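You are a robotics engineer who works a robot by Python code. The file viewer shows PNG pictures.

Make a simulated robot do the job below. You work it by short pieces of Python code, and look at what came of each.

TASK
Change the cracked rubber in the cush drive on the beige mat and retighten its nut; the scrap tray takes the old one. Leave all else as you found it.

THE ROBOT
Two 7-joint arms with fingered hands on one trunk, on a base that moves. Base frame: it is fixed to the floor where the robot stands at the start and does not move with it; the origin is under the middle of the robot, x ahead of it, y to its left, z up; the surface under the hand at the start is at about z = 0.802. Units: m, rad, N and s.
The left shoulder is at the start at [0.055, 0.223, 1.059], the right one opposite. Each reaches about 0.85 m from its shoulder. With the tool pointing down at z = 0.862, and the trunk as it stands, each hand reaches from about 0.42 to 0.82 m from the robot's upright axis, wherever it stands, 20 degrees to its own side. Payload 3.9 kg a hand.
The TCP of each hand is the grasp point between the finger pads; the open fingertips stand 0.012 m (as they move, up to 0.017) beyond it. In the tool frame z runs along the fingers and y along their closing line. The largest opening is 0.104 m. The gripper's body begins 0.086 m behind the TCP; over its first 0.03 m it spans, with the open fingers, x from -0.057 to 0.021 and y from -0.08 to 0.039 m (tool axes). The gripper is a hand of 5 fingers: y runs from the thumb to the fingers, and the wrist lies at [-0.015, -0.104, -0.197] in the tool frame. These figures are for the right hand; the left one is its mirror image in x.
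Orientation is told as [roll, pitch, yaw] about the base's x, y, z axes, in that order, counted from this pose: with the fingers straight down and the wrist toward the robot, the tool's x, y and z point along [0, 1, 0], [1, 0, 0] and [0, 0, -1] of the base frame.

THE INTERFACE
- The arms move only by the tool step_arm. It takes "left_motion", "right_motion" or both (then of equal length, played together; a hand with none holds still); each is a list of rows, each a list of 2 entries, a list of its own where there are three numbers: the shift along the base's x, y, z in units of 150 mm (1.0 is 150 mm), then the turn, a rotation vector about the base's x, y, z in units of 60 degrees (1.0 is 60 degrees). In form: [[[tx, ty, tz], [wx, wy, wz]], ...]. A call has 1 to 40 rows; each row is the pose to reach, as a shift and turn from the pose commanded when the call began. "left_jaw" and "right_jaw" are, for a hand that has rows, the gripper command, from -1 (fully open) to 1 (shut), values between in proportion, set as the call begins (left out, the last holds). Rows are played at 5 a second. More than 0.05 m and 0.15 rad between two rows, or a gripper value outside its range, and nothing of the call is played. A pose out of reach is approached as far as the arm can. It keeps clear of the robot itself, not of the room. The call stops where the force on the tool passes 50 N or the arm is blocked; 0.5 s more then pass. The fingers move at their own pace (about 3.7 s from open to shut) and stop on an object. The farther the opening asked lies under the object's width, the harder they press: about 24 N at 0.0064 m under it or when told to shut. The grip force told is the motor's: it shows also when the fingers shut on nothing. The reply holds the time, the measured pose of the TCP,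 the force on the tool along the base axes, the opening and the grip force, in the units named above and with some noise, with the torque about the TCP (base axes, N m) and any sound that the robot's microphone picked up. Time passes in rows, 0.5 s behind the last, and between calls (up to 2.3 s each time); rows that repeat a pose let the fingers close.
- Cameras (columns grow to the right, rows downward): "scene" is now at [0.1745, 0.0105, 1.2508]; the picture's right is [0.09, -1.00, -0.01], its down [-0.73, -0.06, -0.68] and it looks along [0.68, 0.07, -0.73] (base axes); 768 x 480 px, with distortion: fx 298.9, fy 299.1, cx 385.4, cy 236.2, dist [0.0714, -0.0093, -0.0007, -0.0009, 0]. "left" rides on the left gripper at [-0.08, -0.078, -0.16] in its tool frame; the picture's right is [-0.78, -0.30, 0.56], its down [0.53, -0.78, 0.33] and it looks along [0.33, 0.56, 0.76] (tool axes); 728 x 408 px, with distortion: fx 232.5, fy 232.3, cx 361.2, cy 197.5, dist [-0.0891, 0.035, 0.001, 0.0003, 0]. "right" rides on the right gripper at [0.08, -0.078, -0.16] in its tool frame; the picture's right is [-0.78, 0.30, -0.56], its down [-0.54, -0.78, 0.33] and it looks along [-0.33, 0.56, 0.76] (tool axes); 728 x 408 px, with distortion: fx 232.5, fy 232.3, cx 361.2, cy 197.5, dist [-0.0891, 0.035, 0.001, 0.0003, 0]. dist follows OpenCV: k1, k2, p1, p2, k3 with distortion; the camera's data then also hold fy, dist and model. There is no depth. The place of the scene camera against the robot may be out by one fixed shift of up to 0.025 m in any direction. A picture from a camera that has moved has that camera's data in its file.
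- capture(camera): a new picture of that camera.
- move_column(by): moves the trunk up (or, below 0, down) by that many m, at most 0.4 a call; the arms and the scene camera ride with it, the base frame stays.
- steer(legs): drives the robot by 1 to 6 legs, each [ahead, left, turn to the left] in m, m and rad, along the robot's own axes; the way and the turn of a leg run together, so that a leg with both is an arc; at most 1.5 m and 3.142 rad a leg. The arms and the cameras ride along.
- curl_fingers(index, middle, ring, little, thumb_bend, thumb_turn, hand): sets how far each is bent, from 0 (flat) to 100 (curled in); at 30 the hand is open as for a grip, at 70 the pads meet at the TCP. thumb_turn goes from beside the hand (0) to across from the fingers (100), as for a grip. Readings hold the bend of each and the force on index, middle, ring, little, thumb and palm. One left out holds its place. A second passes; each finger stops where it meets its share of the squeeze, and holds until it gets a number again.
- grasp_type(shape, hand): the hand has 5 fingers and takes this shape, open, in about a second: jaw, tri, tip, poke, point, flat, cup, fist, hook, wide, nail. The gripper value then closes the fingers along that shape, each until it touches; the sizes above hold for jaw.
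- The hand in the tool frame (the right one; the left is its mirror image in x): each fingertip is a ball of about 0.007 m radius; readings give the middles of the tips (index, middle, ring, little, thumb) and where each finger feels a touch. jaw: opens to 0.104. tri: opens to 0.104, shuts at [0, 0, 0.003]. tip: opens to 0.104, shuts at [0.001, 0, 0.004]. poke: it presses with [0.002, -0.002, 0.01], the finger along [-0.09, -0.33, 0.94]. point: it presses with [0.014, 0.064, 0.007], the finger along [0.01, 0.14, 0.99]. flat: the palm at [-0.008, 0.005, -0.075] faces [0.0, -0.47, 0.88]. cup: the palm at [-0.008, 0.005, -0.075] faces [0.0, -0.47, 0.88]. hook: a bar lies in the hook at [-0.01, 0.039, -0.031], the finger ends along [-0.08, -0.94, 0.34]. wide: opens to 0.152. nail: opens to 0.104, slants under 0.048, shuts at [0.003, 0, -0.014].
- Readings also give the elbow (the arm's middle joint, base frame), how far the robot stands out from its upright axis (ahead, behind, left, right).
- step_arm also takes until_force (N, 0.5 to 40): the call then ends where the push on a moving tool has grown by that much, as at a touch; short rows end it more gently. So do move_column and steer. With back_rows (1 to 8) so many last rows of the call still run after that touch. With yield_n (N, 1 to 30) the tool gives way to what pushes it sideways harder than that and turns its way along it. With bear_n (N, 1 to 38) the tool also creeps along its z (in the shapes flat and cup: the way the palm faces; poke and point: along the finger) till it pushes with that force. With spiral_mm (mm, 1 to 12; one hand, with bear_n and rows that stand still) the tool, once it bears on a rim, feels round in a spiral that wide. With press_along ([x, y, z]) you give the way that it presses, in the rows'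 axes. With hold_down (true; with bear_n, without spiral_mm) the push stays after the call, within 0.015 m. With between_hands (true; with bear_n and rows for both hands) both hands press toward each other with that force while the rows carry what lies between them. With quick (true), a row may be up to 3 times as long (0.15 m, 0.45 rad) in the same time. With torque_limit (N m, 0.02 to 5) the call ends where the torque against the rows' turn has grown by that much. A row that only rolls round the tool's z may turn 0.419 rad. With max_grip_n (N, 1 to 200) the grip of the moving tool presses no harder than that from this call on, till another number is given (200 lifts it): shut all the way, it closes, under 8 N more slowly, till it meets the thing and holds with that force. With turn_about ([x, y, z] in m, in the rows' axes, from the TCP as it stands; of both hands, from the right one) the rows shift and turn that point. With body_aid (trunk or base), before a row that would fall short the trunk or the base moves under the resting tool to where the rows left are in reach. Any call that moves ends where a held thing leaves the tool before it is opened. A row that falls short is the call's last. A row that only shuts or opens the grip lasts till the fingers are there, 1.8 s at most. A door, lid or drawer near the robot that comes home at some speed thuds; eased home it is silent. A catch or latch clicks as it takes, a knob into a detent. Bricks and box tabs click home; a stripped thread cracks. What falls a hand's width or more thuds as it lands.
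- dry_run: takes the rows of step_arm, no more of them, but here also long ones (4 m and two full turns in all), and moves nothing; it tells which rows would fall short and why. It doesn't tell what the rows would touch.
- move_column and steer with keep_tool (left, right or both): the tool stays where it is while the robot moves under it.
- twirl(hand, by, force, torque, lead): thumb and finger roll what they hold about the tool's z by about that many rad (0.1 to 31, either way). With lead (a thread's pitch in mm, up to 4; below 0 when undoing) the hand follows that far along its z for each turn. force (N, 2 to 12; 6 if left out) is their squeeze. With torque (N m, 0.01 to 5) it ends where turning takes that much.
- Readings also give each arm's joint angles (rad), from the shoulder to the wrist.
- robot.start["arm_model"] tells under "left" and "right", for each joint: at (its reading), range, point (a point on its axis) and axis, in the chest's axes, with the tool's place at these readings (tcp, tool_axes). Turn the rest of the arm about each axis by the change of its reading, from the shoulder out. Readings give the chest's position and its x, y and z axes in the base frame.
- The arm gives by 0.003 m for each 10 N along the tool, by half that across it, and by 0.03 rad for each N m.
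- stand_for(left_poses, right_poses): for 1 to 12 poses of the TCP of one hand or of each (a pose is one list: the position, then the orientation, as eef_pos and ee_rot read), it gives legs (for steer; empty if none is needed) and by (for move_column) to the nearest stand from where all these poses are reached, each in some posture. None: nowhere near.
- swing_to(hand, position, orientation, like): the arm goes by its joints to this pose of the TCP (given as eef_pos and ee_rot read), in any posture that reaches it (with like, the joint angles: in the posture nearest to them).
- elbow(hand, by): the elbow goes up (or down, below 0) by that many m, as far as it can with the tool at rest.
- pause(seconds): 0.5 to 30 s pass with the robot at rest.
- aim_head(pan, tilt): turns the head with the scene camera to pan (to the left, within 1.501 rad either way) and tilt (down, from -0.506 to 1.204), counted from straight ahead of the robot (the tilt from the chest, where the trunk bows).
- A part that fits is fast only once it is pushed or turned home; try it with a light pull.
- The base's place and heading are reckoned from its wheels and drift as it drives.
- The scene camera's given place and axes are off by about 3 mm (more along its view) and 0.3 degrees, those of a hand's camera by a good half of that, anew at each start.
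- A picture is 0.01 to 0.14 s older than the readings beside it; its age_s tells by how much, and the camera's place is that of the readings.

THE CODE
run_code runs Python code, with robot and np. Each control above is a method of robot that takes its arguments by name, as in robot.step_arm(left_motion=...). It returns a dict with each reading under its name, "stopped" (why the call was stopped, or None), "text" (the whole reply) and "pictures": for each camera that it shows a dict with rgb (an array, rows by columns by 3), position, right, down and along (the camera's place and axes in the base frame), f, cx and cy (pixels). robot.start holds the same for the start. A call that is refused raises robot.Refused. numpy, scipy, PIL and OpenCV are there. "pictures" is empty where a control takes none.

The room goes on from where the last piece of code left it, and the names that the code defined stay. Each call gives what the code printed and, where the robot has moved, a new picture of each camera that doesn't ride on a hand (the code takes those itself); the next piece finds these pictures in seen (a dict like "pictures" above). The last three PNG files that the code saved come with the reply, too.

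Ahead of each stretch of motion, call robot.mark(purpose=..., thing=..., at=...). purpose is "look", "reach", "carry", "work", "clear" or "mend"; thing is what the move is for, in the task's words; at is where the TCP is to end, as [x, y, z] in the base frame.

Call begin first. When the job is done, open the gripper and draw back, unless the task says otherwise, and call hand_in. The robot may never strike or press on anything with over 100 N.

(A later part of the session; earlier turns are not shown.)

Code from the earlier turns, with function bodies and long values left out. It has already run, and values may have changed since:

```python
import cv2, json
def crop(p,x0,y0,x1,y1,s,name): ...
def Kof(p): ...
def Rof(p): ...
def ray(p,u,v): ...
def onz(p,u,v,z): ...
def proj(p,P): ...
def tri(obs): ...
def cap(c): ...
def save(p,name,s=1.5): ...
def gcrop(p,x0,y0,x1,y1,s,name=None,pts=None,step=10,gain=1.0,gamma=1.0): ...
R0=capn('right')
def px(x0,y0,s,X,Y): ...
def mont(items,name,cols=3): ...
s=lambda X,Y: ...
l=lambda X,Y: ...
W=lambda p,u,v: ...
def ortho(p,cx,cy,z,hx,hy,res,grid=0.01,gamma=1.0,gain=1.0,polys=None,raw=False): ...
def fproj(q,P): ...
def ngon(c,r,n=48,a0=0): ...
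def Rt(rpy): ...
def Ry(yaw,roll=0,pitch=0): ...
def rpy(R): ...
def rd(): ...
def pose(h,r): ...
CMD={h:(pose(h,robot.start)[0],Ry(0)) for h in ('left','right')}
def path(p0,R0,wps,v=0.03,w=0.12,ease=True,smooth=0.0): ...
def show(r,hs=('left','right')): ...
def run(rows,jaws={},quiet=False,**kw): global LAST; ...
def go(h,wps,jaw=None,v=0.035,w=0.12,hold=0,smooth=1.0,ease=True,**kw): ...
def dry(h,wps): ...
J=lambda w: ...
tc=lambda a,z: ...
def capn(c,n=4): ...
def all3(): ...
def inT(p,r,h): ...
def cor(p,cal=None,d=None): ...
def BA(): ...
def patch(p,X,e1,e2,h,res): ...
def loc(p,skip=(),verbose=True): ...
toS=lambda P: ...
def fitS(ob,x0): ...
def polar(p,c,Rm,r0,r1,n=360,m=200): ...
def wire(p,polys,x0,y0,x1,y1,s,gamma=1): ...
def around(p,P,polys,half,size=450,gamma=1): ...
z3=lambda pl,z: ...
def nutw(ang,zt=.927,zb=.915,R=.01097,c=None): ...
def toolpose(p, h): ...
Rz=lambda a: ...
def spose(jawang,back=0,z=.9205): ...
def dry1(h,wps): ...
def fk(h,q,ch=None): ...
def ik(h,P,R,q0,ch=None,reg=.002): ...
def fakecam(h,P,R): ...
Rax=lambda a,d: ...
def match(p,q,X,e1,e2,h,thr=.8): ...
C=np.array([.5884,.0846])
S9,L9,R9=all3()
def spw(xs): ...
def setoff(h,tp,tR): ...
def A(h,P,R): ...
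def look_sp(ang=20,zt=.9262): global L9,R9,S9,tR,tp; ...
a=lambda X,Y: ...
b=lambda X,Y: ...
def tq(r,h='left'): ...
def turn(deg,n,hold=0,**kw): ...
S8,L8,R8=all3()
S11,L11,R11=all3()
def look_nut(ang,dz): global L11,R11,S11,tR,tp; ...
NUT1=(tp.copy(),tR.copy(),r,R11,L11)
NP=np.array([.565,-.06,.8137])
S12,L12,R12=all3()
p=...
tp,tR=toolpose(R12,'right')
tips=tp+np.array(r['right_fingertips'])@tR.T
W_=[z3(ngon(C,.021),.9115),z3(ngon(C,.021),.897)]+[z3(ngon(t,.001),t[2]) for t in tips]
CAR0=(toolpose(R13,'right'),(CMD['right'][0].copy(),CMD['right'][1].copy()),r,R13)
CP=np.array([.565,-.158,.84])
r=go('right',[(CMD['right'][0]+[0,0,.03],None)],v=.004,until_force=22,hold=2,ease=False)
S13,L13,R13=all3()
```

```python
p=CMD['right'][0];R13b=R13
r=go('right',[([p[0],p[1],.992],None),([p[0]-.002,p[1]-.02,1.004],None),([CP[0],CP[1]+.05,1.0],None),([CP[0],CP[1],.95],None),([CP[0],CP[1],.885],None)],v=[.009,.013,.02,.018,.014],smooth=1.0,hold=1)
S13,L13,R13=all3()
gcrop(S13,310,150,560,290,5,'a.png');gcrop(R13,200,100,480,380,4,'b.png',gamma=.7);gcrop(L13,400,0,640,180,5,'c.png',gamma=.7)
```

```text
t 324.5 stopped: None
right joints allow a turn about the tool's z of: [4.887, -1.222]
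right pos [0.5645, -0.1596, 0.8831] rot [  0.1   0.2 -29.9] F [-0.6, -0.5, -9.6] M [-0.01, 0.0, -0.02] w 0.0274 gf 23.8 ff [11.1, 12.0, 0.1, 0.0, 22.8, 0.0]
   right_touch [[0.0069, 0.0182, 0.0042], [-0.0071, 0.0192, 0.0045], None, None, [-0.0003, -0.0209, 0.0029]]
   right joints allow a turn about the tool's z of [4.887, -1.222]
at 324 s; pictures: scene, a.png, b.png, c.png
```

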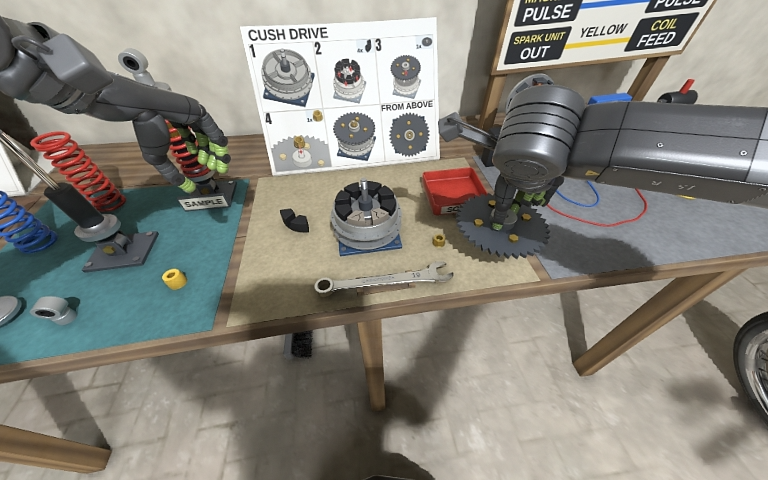

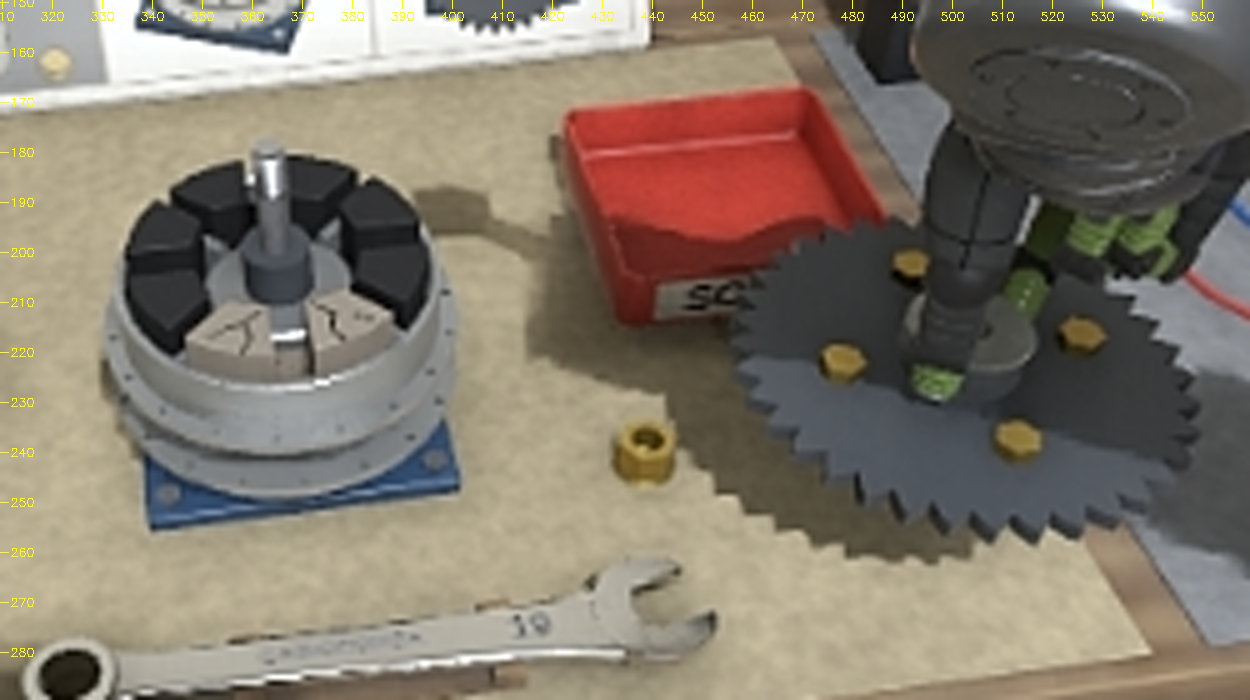

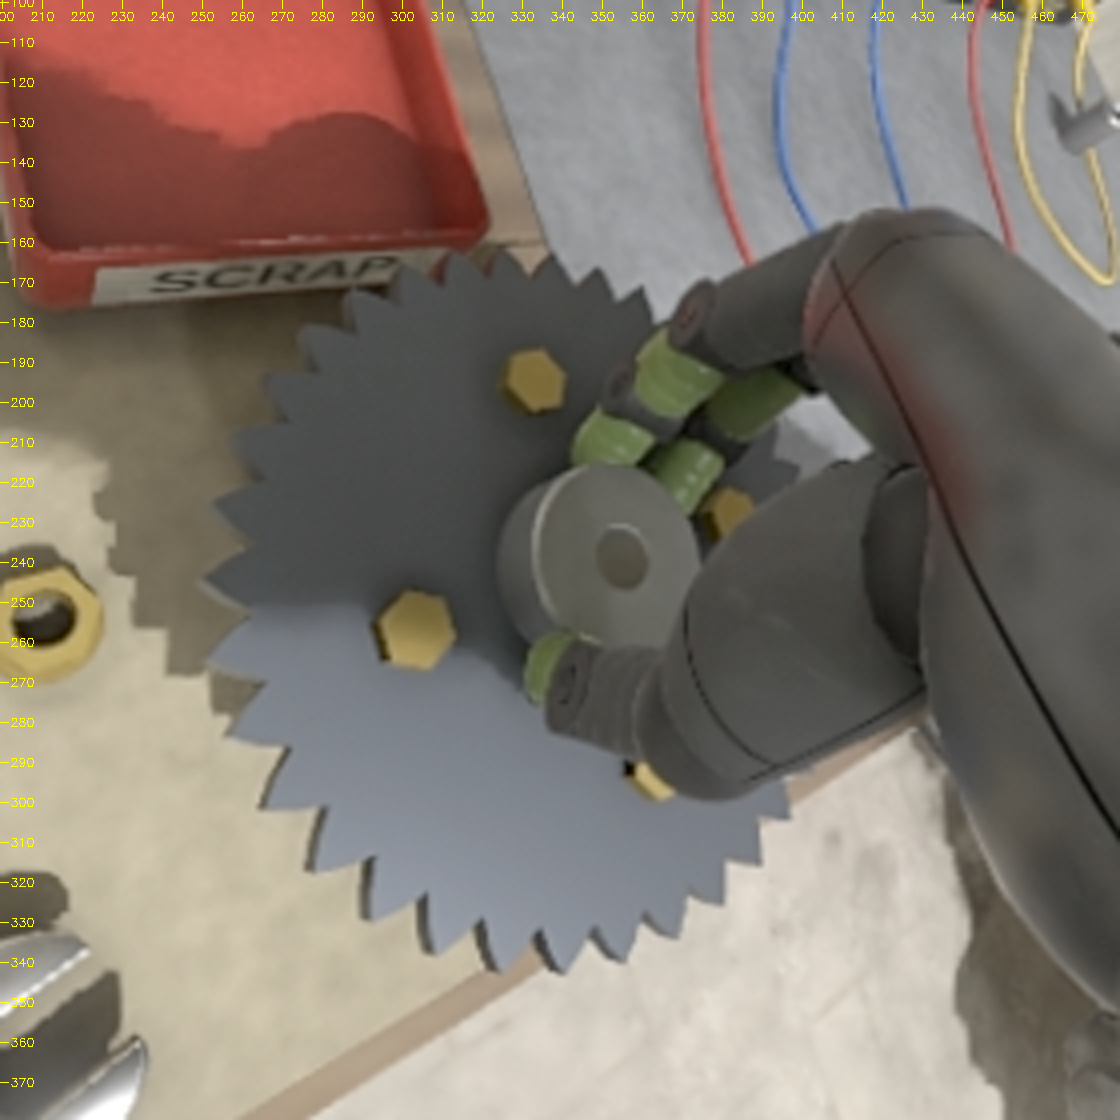

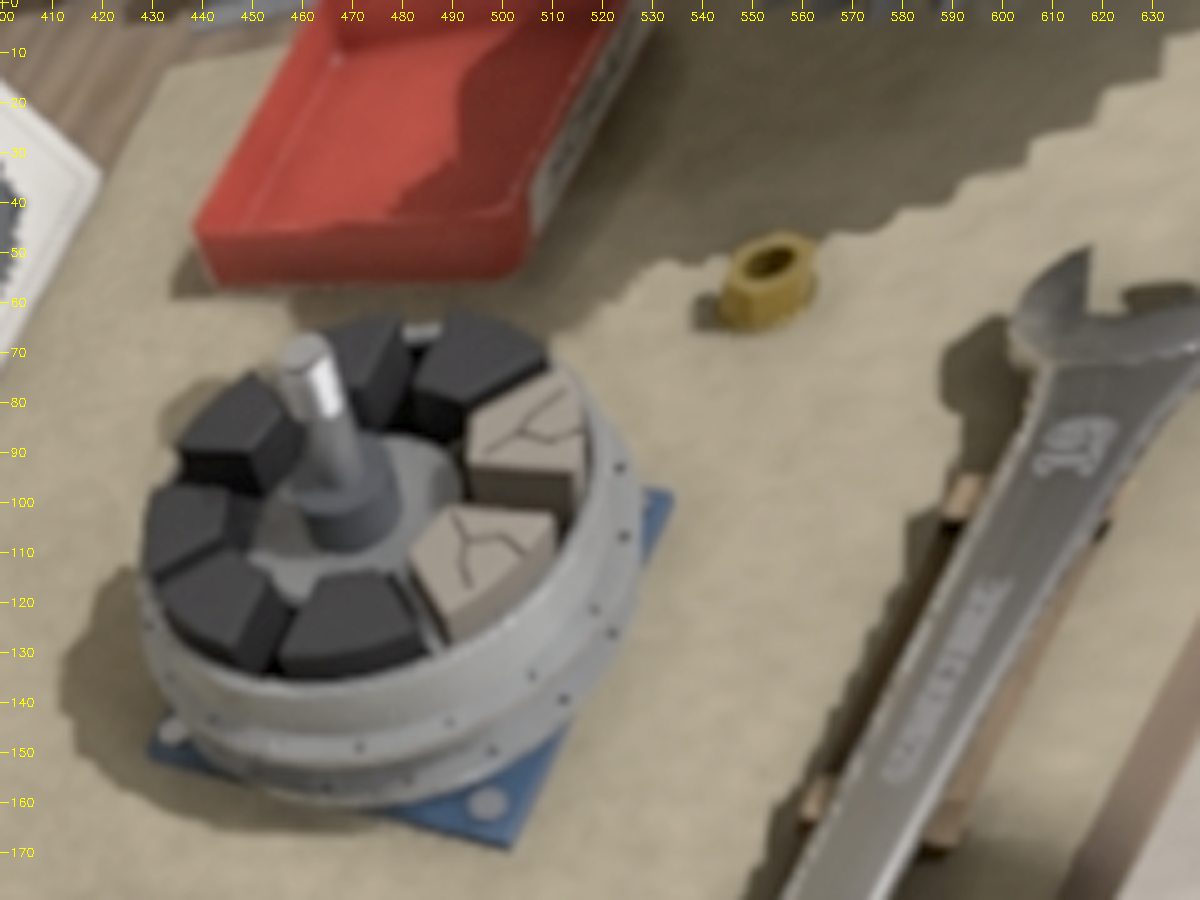

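```python
r=go('right',[([CP[0],CP[1],.825],None)],v=.003,until_force=8,ease=False)
S14,L14,R14=all3()
gcrop(S14,400,170,580,290,6,'a.png');gcrop(R14,180,100,480,380,4,'b.png',gamma=.7)
for p in (S13,L13): loc(p,skip=('bl','br','bn','bf'))
a=lambda X,Y:px(310,150,5,X,Y);b=lambda X,Y:px(400,0,5,X,Y)
for u,v in (((186,338),(449,611)),((271,350),(556,516)),((311,346),(574,470)),((394,319),(562,371)),((349,287),(469,417))):
    print(tri([(cor(S13),*a(*u)),(cor(L13),*b(*v))]))
mont([ortho(p,*C,z,.07,.07,.00028,gamma=.6,polys=[ngon(C,.03),ngon(C,.055),ngon(C,.062)]) for z in (.886,.872) for p in (S13,L13)],'c.png',2)
```

```text
t 328.1 stopped: stopped in row 16 (right hand): the force on the tool changed by as much as was asked; the commanded pose now lies on the row's line, as far along as the tool got
right joints allow a turn about the tool's z of: [4.887, -1.222] | stopped in row 16 (right hand): the force on the tool changed by as much as was asked; the commanded pose now lies on the row's line, as far along as the tool got
right pos [0.5654, -0.1601, 0.8454] rot [  0.1   0.2 -29.9] F [0.0, 1.9, -6.5] M [-0.04, -0.04, 0.01] w 0.0277 gf 24.1 ff [11.9, 11.9, 0.0, 0.0, 23.8, 0.1]
   right_touch [[0.0062, 0.0178, 0.0048], [-0.0072, 0.0188, 0.0042], None, None, [0.0002, -0.0208, 0.0033]]
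   right joints allow a turn about the tool's z of [4.887, -1.222]
scene [-0.     -0.0001 -0.0001 -0.0003 -0.0002 -0.0002] {'basebolt_l': 0.2, 'basebolt_r': 0.0, 'mat_nl': 0.1, 'mat_nr': 0.0, 'card0': 0.1, 'card1': 0.0, 'card2': 0.0, 'card3': 0.0, 'card5': 0.0}
left [ 0.0003 -0.0003  0.      0.0006  0.0005 -0.001 ] {'basebolt_l': 0.2, 'mat_nl': 0.1, 'card0': 0.2, 'card1': 0.0, 'card2': 0.3, 'card5': 0.1}
(array([0.5381, 0.109 , 0.8839]), [0.0, 0.0])
(array([0.5317, 0.0785, 0.8861]), [0.0005, 0.0005])
(array([0.5363, 0.0653, 0.8848]), [0.0003, 0.0003])
(array([0.5579, 0.0383, 0.8804]), [0.0005, 0.0005])
(array([0.5715, 0.0562, 0.8808]), [0.0006, 0.0006])
at 328 s; pictures: scene, a.png, b.png, c.png
```

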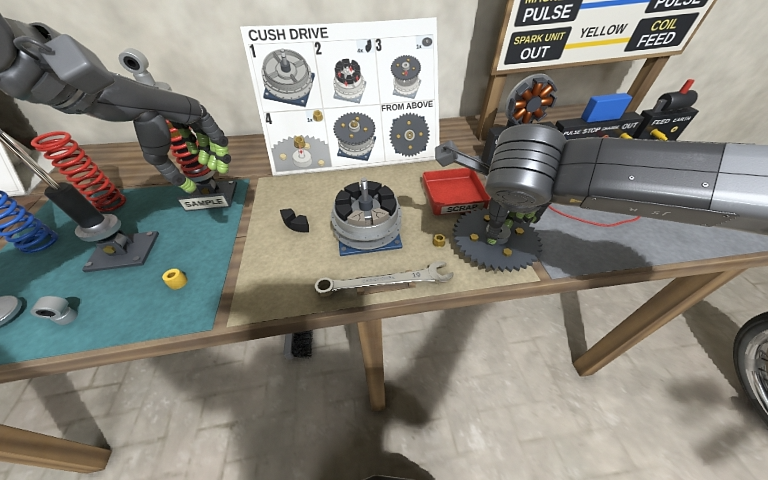

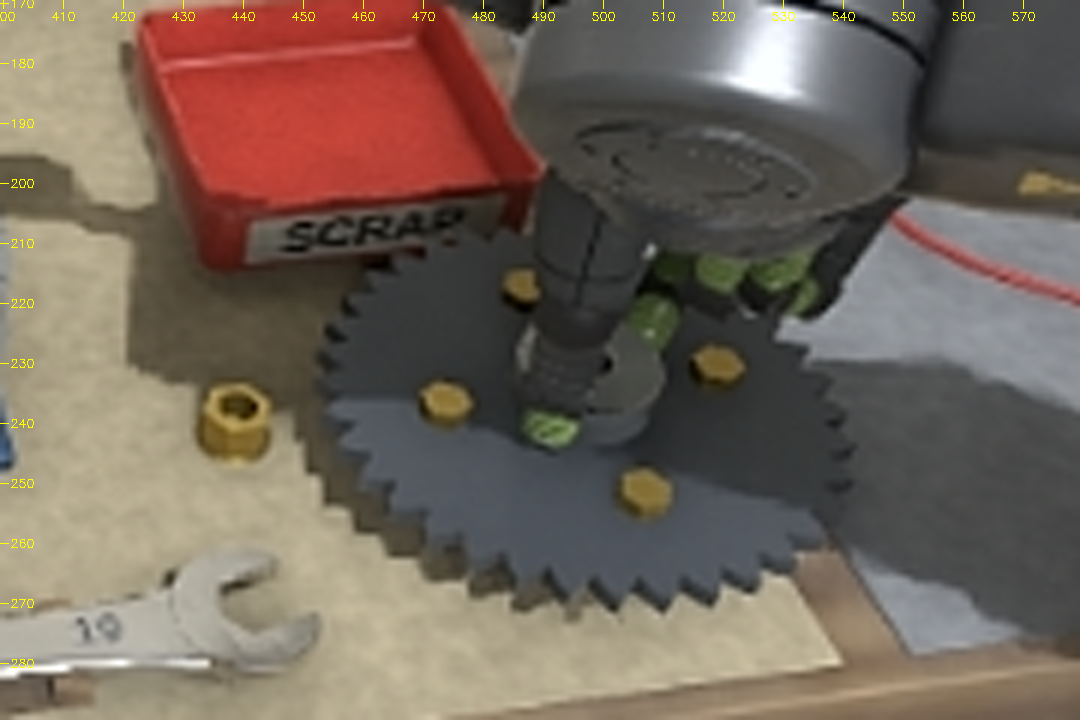

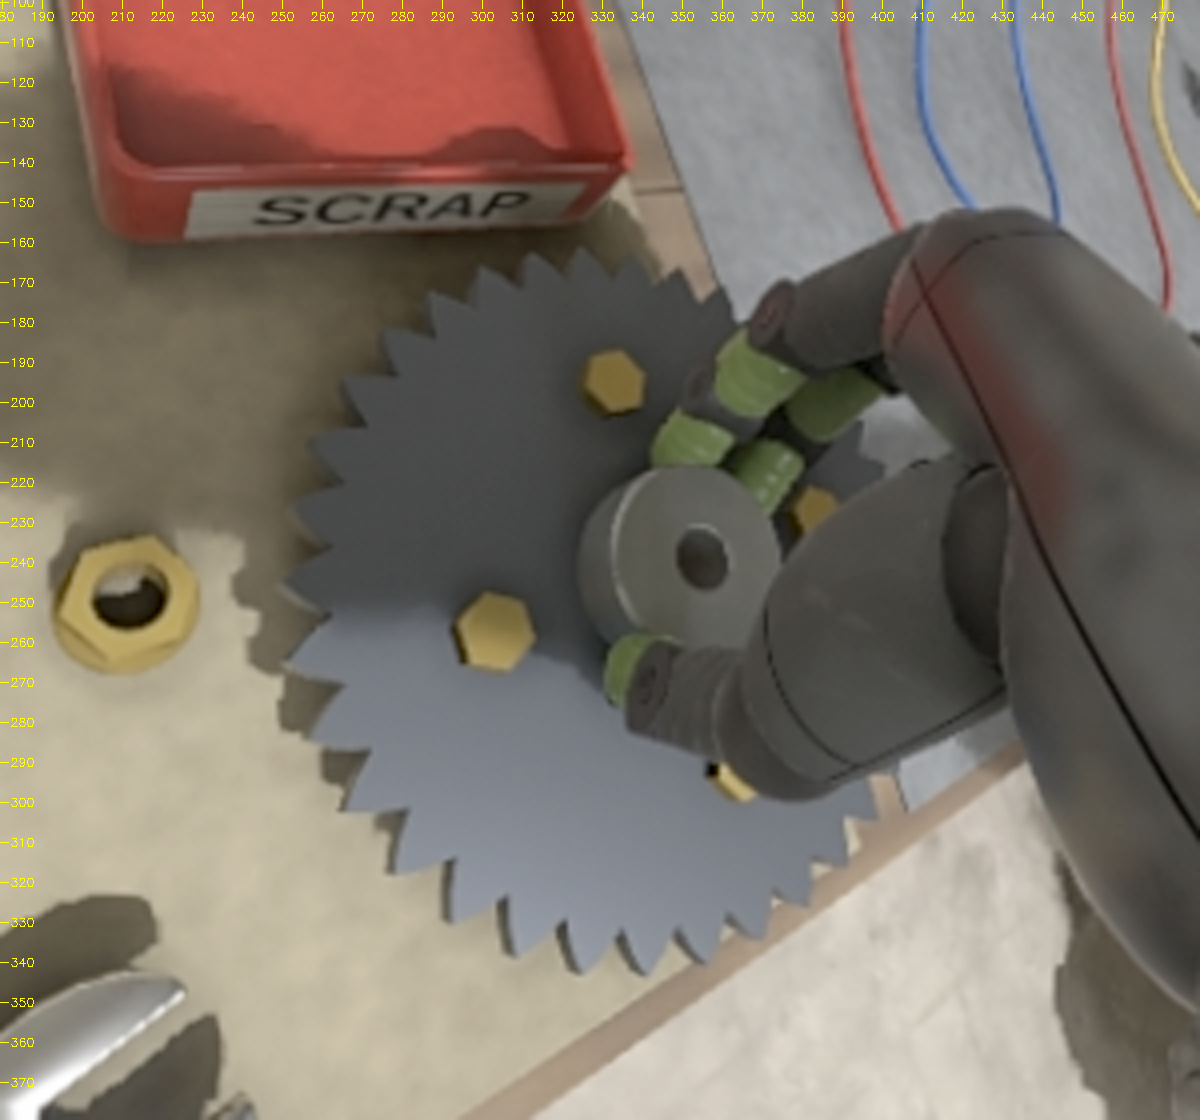

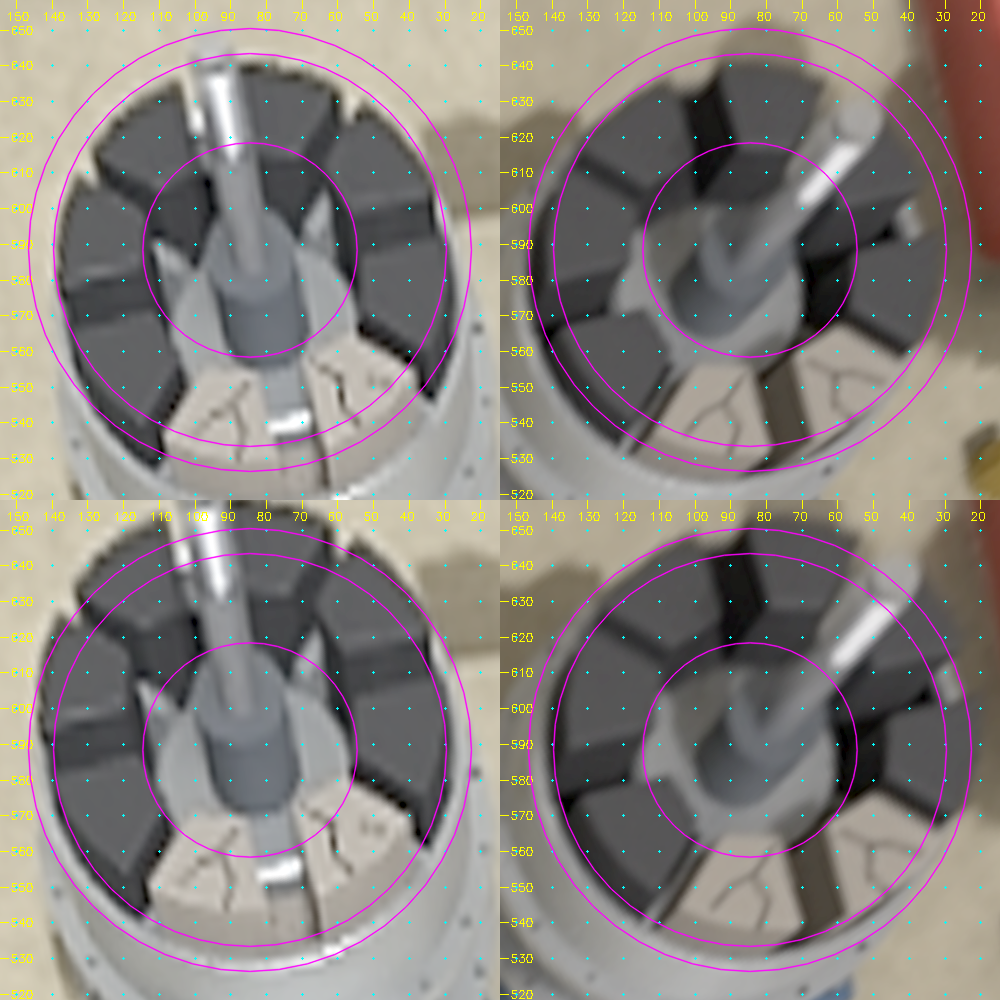

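```python
r14=r
loc(L8,verbose=False);loc(R8,verbose=False);tp8,tR8=toolpose(L8,'left')
a=lambda X,Y:px(250,100,4,X,Y);b=lambda X,Y:px(0,60,5,X,Y)
for n,u,v in (('DIP',(458,431),(547,431)),('PIP',(386,355),(546,355)),('thIP',(493,652),(152,510))):
    X,e=tri([(cor(L8),*a(*u)),(cor(R8),*b(*v))]);print(n,tR8.T@(X-tp8),e)
def side(p,tp,tR,x,res=.0002,gamma=.6,y0=-.075,y1=.075,z0=-.10,z1=.02):
    Y,Z=np.meshgrid(np.arange(y0,y1,res),np.arange(z0,z1,res));P=tp+np.stack([0*Y+x,Y,Z],-1).reshape(-1,3)@tR.T
    uv=fproj(cor(p),P).reshape(*Y.shape,2).astype(np.float32);im=cv2.remap(p['rgb'],uv[...,0],uv[...,1],cv2.INTER_CUBIC);im=((im/255.)**gamma*255).astype(np.uint8).copy()
    for y in np.arange(-7,8)*.01:
        cv2.putText(im,'%d'%round(y*1000),(int((y-y0)/res)-10,12),0,.38,(255,255,0),1)
        for z in np.arange(-9,2)*.01: cv2.circle(im,(int((y-y0)/res),int((z-z0)/res)),1,(0,255,255),-1)
    for z in np.arange(-9,2)*.01: cv2.putText(im,'%d'%round(z*1000),(0,int((z-z0)/res)+4),0,.38,(255,255,0),1)
    return im
mont([side(NUT1[4],NUT1[0],NUT1[1],.003),side(R0,*toolpose(R0,'right'),.007)],'a.png',2)
mont([around(S13,[*C,.885],[z3(ngon(C,.012),.888),z3(ngon(C,.012),.870),z3(ngon(C,.026),.870),z3(ngon(C,.06),.871),z3(ngon(C,.005),.9287)],.07,750,.7),around(L13,[*C,.885],[z3(ngon(C,.012),.888),z3(ngon(C,.012),.870),z3(ngon(C,.026),.870),z3(ngon(C,.06),.871),z3(ngon(C,.005),.9287)],.08,750,.7)],'b.png',2)
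mont([ortho(p,.585,.24,z,.045,.045,.0002,gamma=.45) for z in (.823,.801) for p in (L9,NUT1[3],L13)],'c.png',3)
```

```text
DIP [-0.0134  0.0222 -0.0103] [0.0001, 0.0001]
PIP [-0.0158  0.0295 -0.0345] [0.0, 0.0]
thIP [-0.0083 -0.0251 -0.0181] [0.0001, 0.0001]
at 328 s; pictures: a.png, b.png, c.png
```

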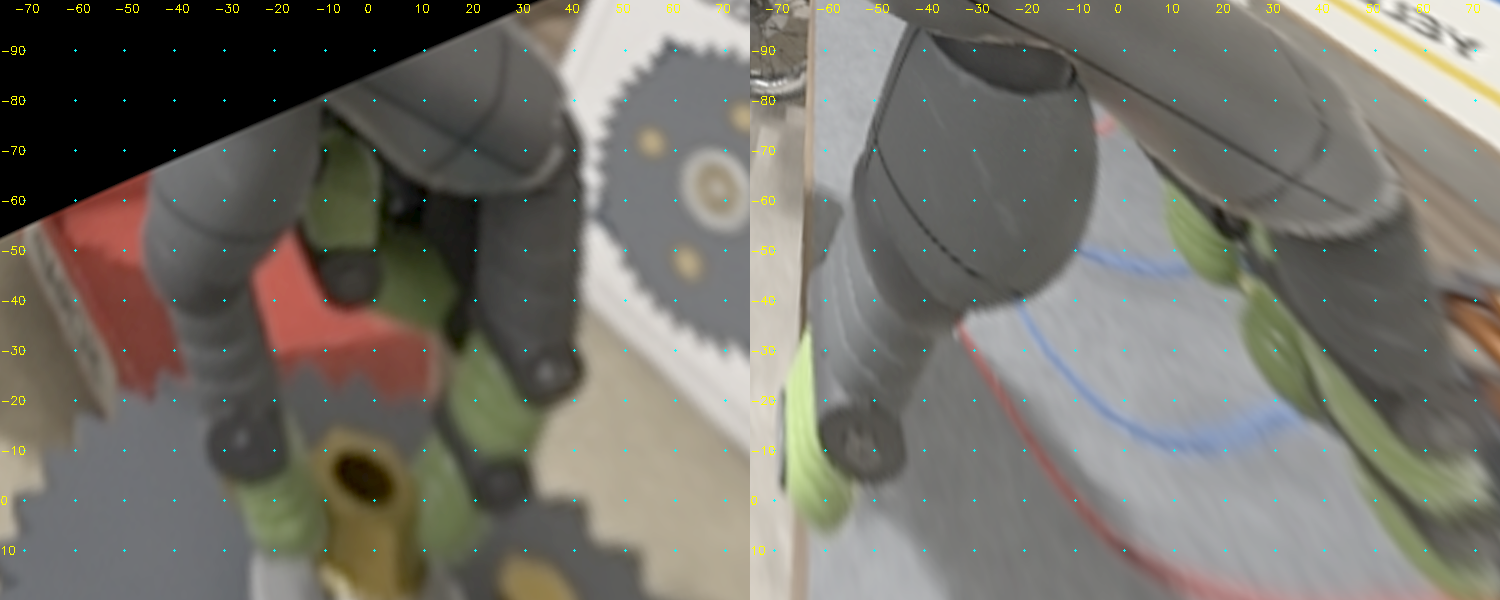

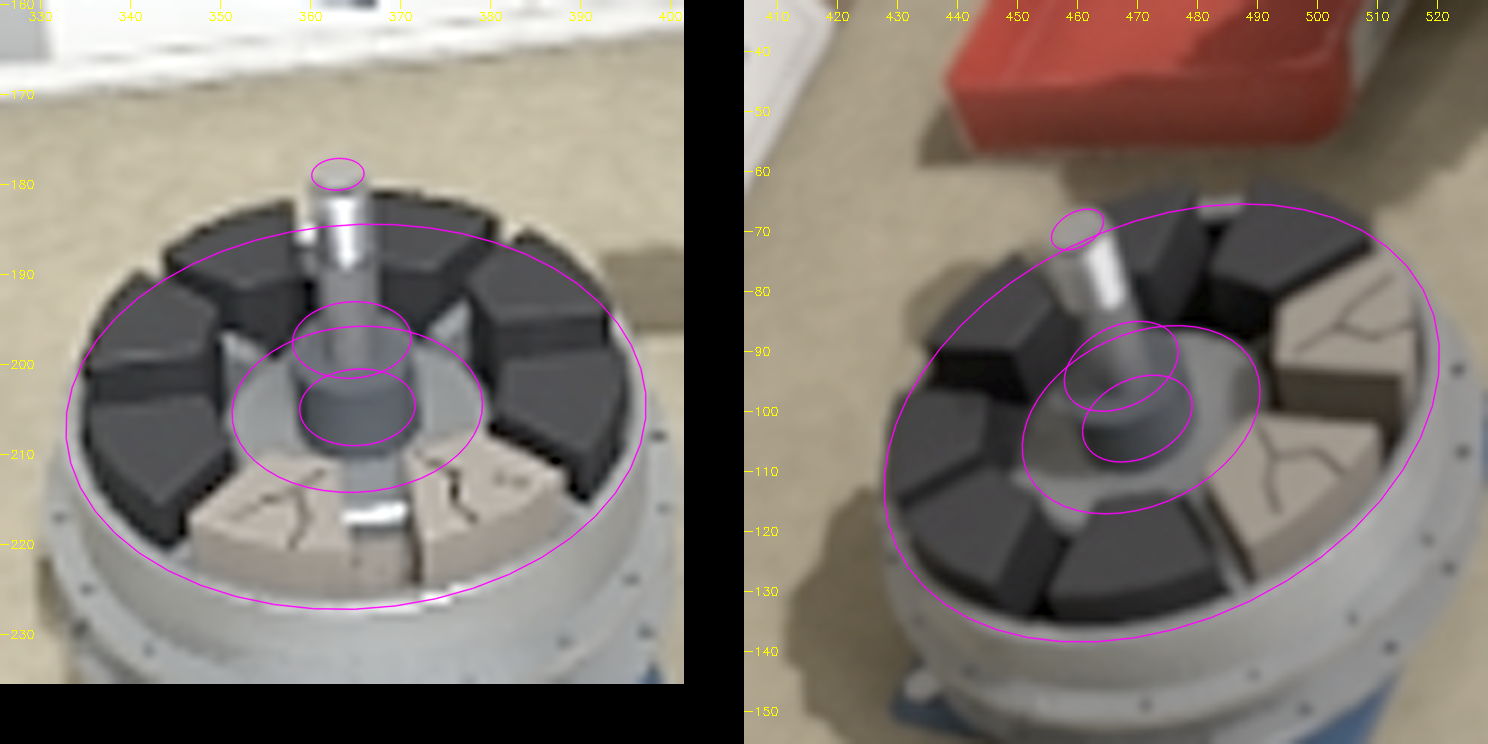

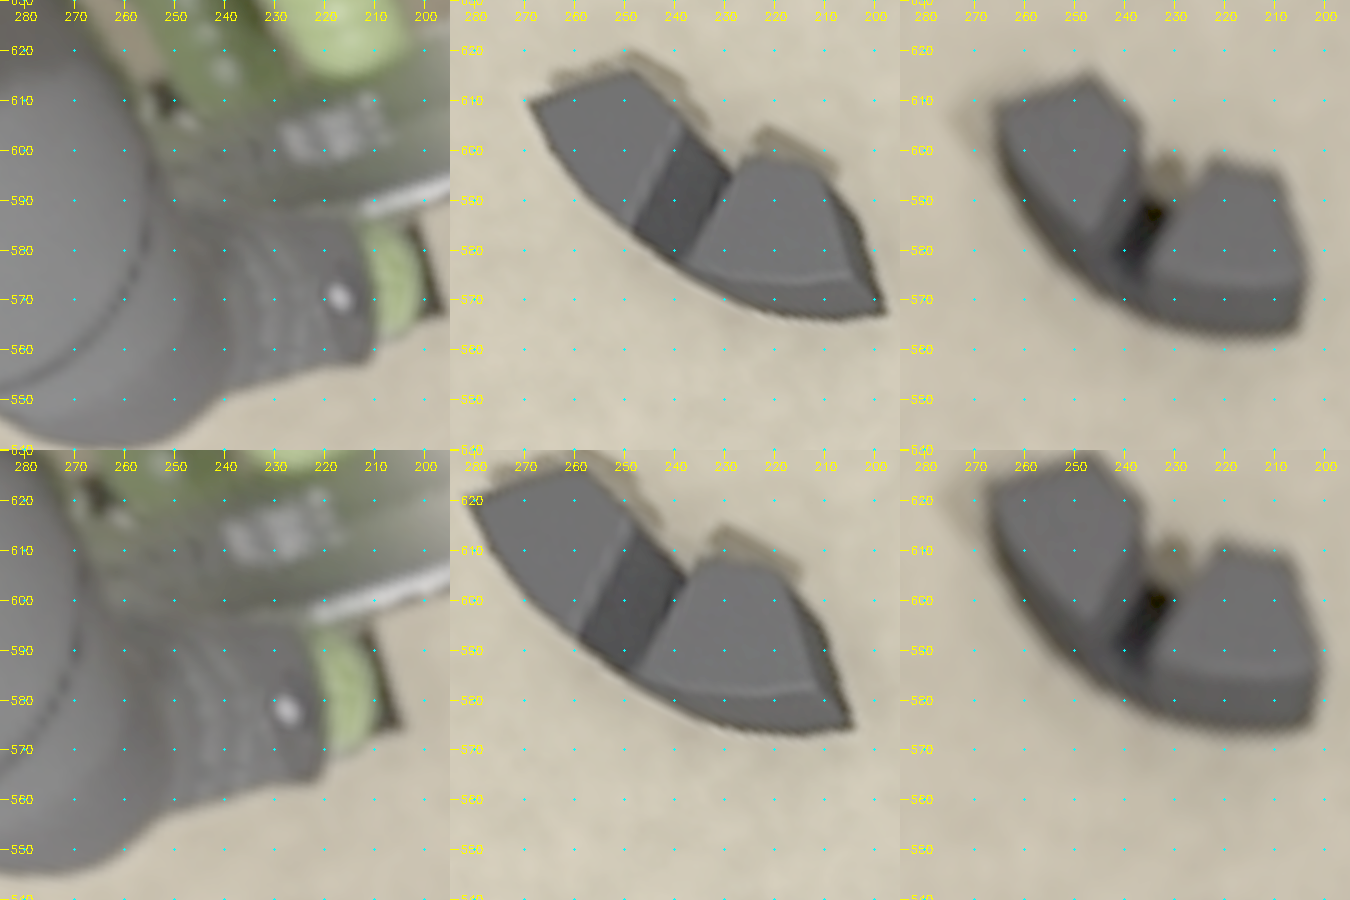

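```python
r=go('right',[(CMD['right'][0]+[0,0,-.001],None)],quiet=True)
robot.mark(purpose='clear',thing='sprocket carrier',at=[.565,-.16,.9])
r=go('right',[(CMD['right'][0],None)],jaw=J(.058),hold=1)
CAR1=(pose('right',r),capn('right'))
PA=14.4;U=-Rz(PA)[:,0];V=Rz(PA)[:,1]
TR=np.array([*C,.884])+U*.054
robot.mark(purpose='reach',thing='cracked rubber',at=list(map(float,TR)))
p=CMD['right'][0]
r=go('right',[(p+[0,0,.03],None),(p+[-.01,.06,.105],Ry(-15)),(TR+[0,-.03,.08],Ry(PA))],v=[.015,.03,.03])
r=robot.grasp_type(shape='tip',hand='right')
r=robot.curl_fingers(index=51,thumb_bend=66,hand='right');print(r['right_fingertips'],r['right_bend'])
r=go('right',[(TR+[0,0,.07]+.003*U,None),(TR+[0,0,.025]+.002*U,None)],v=.012,hold=2)
print(r['right_fingertips'],r['right_bend'])
SK=('bl','br','bn','bf')
def look_hub(h,r,z=.884,half=.06,cen=None):
    global S15,L15,R15,tp,tR,tips
    S15,L15,R15=all3()
    for p in (S15,L15,R15): loc(p,skip=SK)
    tp,tR=toolpose(R15 if h=='right' else L15,h);tips=(tp+np.array(r[h+'_fingertips'])@tR.T)[[0,4]];print('tool',tp,np.degrees(rpy(tR)))
    print('tips u,v,z',[np.array([(t-[*C,0])@U,(t-[*C,0])@V,t[2]]) for t in tips])
    cen=np.array([*C,z])+U*.035 if cen is None else cen
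    mont([around(p,cen,[],half,700,.7) for p in (L15,R15,S15)],'a.png',2)
look_hub('right',r)
```

```text
t 330.9 stopped: None
right joints allow a turn about the tool's z of: [4.887, -1.222]
right pos [0.5654, -0.1604, 0.8453] rot [  0.1   0.2 -29.9] F [0.4, 0.3, 0.2] M [-0.01, -0.02, -0.02] w 0.0604 gf 0.0 ff [0.0, 0.0, 0.0, 0.0, 0.1, 0.0]
   right_mean force [0.02, 0.0, -1.22]
   right joints allow a turn about the tool's z of [4.887, -1.222]
t 334.1 stopped: None
right joints allow a turn about the tool's z of: [1.745, -0.698]
right pos [0.5358, 0.044, 0.9638] rot [-0.2  0.1 13.9] F [-0.8, 0.0, -0.7] M [-0.02, -0.03, -0.01] w 0.0601 gf 0.0 ff [0.1, 0.0, 0.0, 0.1, 0.0, 0.0]
   right joints allow a turn about the tool's z of [1.745, -0.698]
[[0.0078, 0.0401, 0.0059], [-0.0088, -0.0032, -0.0469], [-0.0246, -0.0074, -0.0549], [-0.0371, -0.0089, -0.0619], [0.006, -0.0142, 0.003]] [43.0, 93.0, 95.0, 96.0, 66.0, 98.0]
t 338.7 stopped: None
right joints allow a turn about the tool's z of: [1.571, -0.698]
right pos [0.533, 0.0713, 0.9072] rot [-0.2  0.2 13.8] F [-0.1, -0.4, 0.1] M [0.03, -0.05, 0.01] w 0.0312 gf 0.0 ff [0.0, 0.0, 0.0, 0.0, 0.0, 0.0]
   right_mean force [0.05, -0.06, 0.32]
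   right joints allow a turn about the tool's z of [1.571, -0.698]
[[0.0065, 0.0319, 0.0035], [-0.0088, -0.0032, -0.0469], [-0.0246, -0.0074, -0.0549], [-0.0371, -0.0089, -0.0619], [0.006, -0.0142, 0.003]] [51.0, 93.0, 95.0, 96.0, 66.0, 98.0]
scene [-0.0001  0.      0.0002 -0.     -0.0001 -0.0002] {'basebolt_l': 0.2, 'basebolt_r': 0.0, 'mat_nl': 0.1, 'card5': 0.0}
left [ 0.0001  0.0003  0.0007 -0.0009 -0.001  -0.0004] {'basebolt_l': 0.3, 'mat_nl': 0.3, 'card0': 0.2, 'card1': 0.0, 'card2': 0.3, 'card5': 0.1}
right [ 0.0004  0.0013  0.0001 -0.0027  0.0007  0.0002] {'basebolt_l': 0.1, 'card0': 0.1, 'card1': 0.0, 'card3': 0.1}
tool [0.5346 0.0717 0.9074] [-0.3132  0.0833 13.6391]
tips u,v,z [array([0.0233, 0.007 , 0.9039]), array([0.0694, 0.0071, 0.9044])]
at 339 s; pictures: scene, a.png
```

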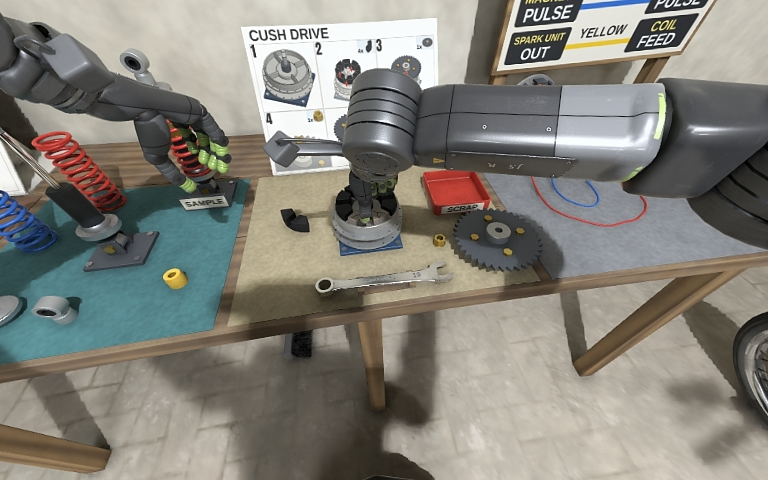

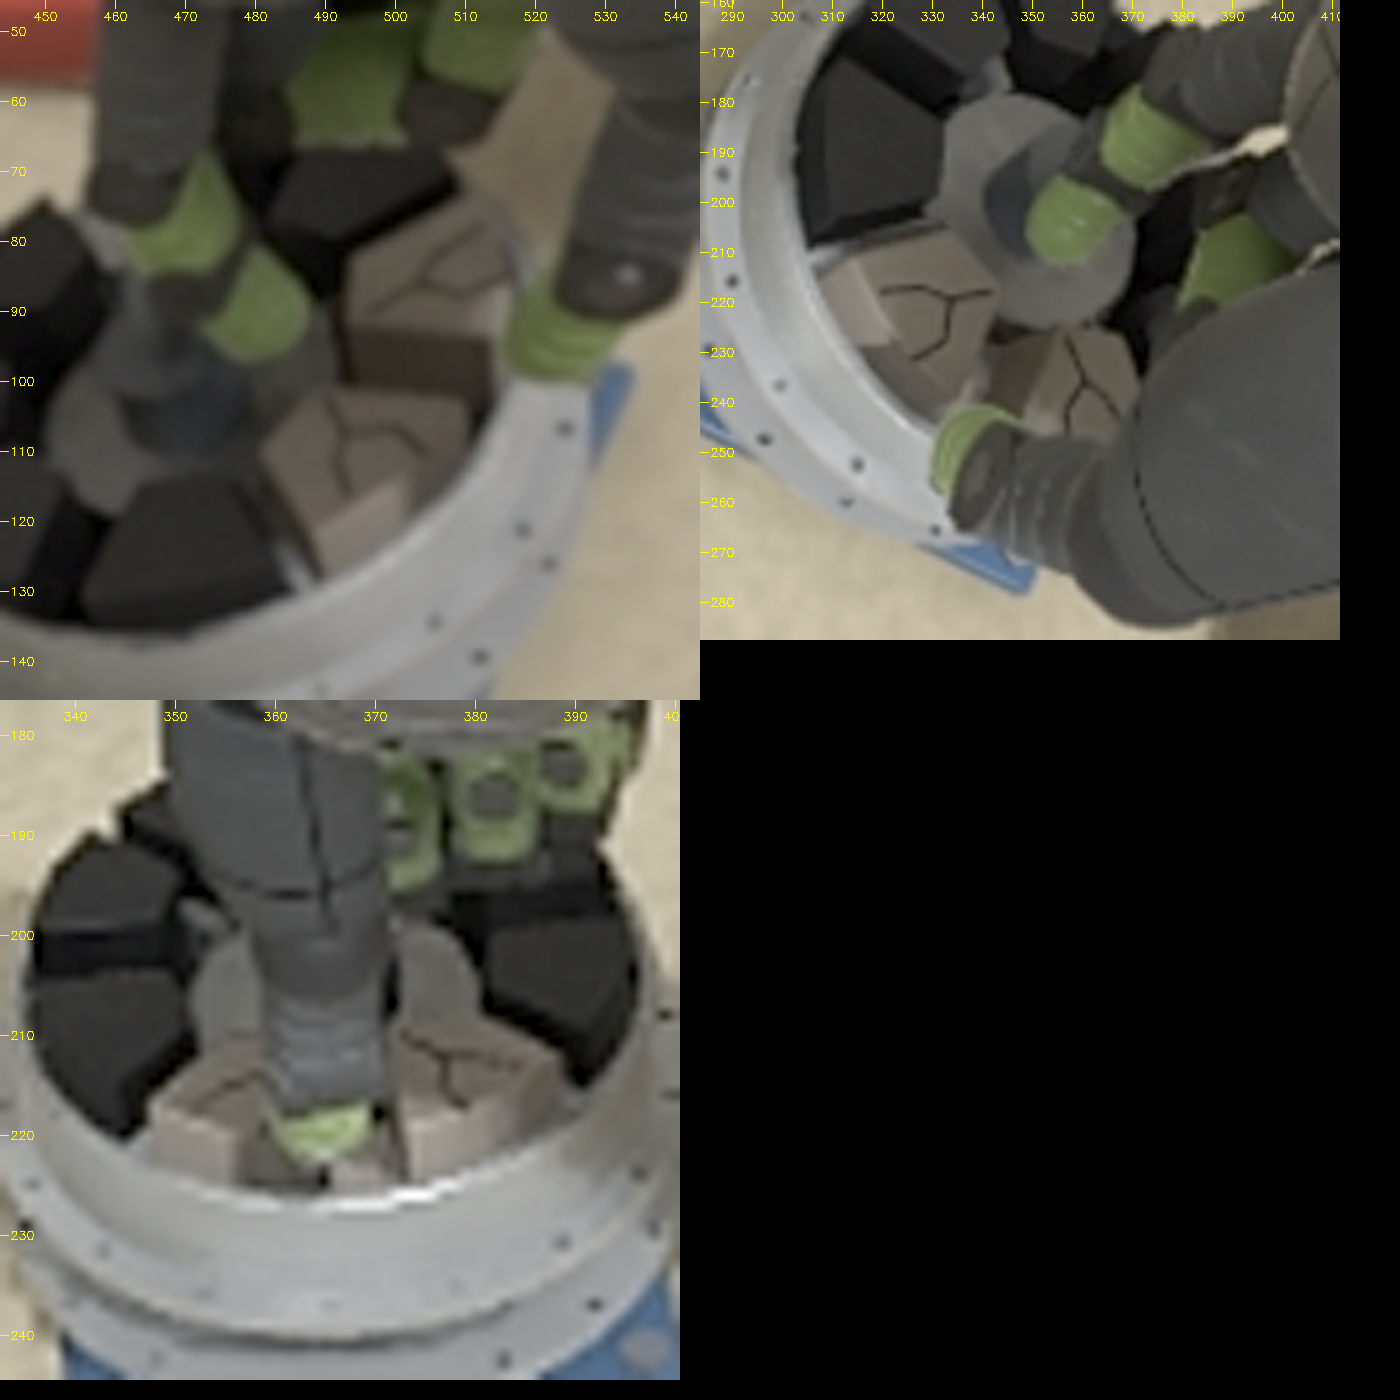

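```python
r15=r
def cxy(p,P,half,size=700):
    u,v=fproj(cor(p),P)[0];h=int(half/((np.array(P)-p['position'])@p['along'])*p['f'])+1;s=max(1,size//(2*h));return lambda X,Y:px(max(0,int(u)-h),max(0,int(v)-h),s,X,Y)
cen=np.array([*C,.884])+U*.035;fl,fr,fs=[cxy(p,cen,.06) for p in (L15,R15,S15)]
uvz=lambda t:np.array([(t-[*C,0])@U,(t-[*C,0])@V,t[2]])
X,e=tri([(cor(L15),*fl(343,438)),(cor(R15),*fr(948-700,298))]);print(uvz(X),e)
X,e=tri([(cor(L15),*fl(431,281)),(cor(R15),*fr(1086-700,385)),(cor(S15),*fs(446,1057-700))]);print(uvz(X),e)
def rubw(c,ang,z,ri=.029,ro=.056,sl=.0065,en=.003):
    out=[];Q=Rz(ang)
    for s in (1,-1):
        pl=[]
        for rr,sg in ((ri,1),(ro,-1)):
            a0=np.arcsin(sl/rr);a1=np.pi/4-np.arcsin(en/rr)
            pl+=[np.array([c[0],c[1],z])+Q@[-rr*np.cos(a),s*rr*np.sin(a),0] for a in np.linspace(a0,a1,6)[::sg]]
        out.append(pl)
    return out
cc=C+U[:2]*.035
mont([ortho(p,*cc,z,.04,.05,.00016,gamma=.6,polys=pl) for z,pl in ((.883,rubw(C,PA,.883)+[ngon(C,.012)]),(.871,[ngon(C,.057),ngon(C,.061),ngon(C,.026)])) for p in (R15,L13)],'a.png',2)
```

```text
[0.0386 0.0167 0.884 ] [0.0002, 0.0002]
[ 0.0405 -0.016   0.8852] [0.0007, 0.0007, 0.0001]
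at 339 s; pictures: a.png
```

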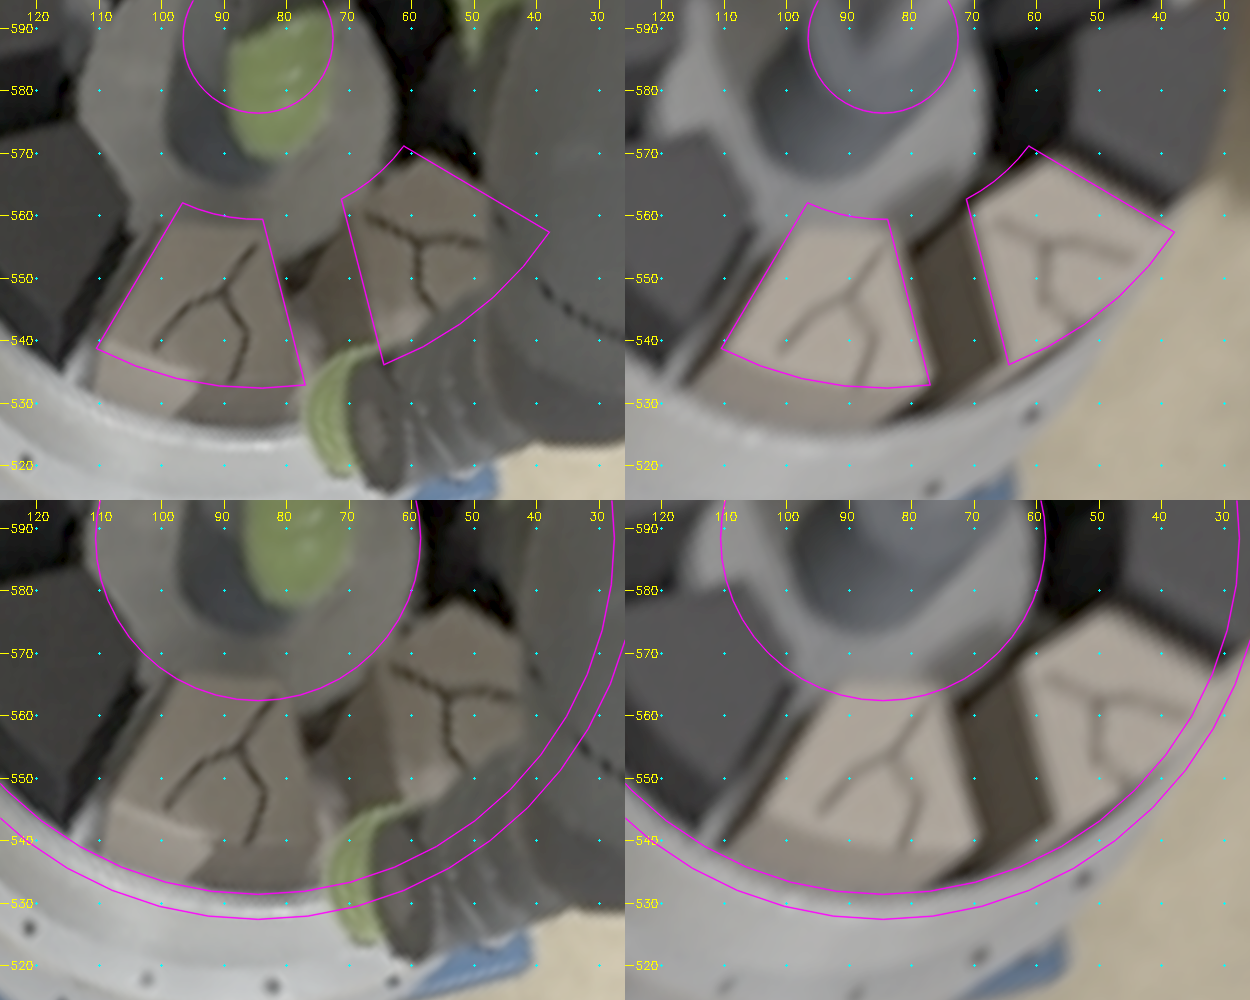

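```python
p=CMD['right'][0];q=p-.007*V-.0003*U
r=go('right',[(q+[0,0,-.006],Rz(.5)@CMD['right'][1]),(q+[0,0,-.0238],None)],v=.004,until_force=3,hold=2,smooth=.5)
look_hub('right',r)
```

```text
t 341.4 stopped: stopped in row 11 (right hand): the force on the tool changed by as much as was asked; the commanded pose now lies on the row's line, as far along as the tool got
right joints allow a turn about the tool's z of: [1.745, -0.698] | stopped in row 11 (right hand): the force on the tool changed by as much as was asked; the commanded pose now lies on the row's line, as far along as the tool got
right pos [0.5359, 0.0632, 0.8858] rot [-0.2 -0.2 14.5] F [-4.3, 2.6, 0.2] M [-0.02, -0.12, 0.12] w 0.0314 gf 2.2 ff [3.2, 0.1, 0.0, 0.1, 0.1, 0.0]
   right_mean force [-3.69, -1.07, 0.7]
   right_touch [[0.0067, 0.052, -0.0359], None, None, None, None]
   right joints allow a turn about the tool's z of [1.745, -0.698]
scene [0.     0.0001 0.     0.0001 0.0002 0.    ] {'basebolt_l': 0.1, 'basebolt_r': 0.1, 'mat_nl': 0.1, 'card3': 0.0, 'card5': 0.0}
left [ 0.0001  0.0001  0.0004 -0.0006 -0.0009 -0.0004] {'basebolt_l': 0.2, 'mat_nl': 0.2, 'card0': 0.2, 'card1': 0.0, 'card2': 0.3, 'card5': 0.1}
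right [ 0.001   0.001   0.0003 -0.0028  0.0019  0.0014] {'basebolt_l': 0.1, 'card0': 0.1, 'card1': 0.0, 'card3': 0.2}
tool [0.5357 0.0636 0.8845] [-0.3448 -0.1189 14.3037]
tips u,v,z [array([ 0.0236, -0.0001,  0.8803]), array([ 0.0705, -0.0012,  0.8814])]
at 341 s; pictures: scene, a.png
```

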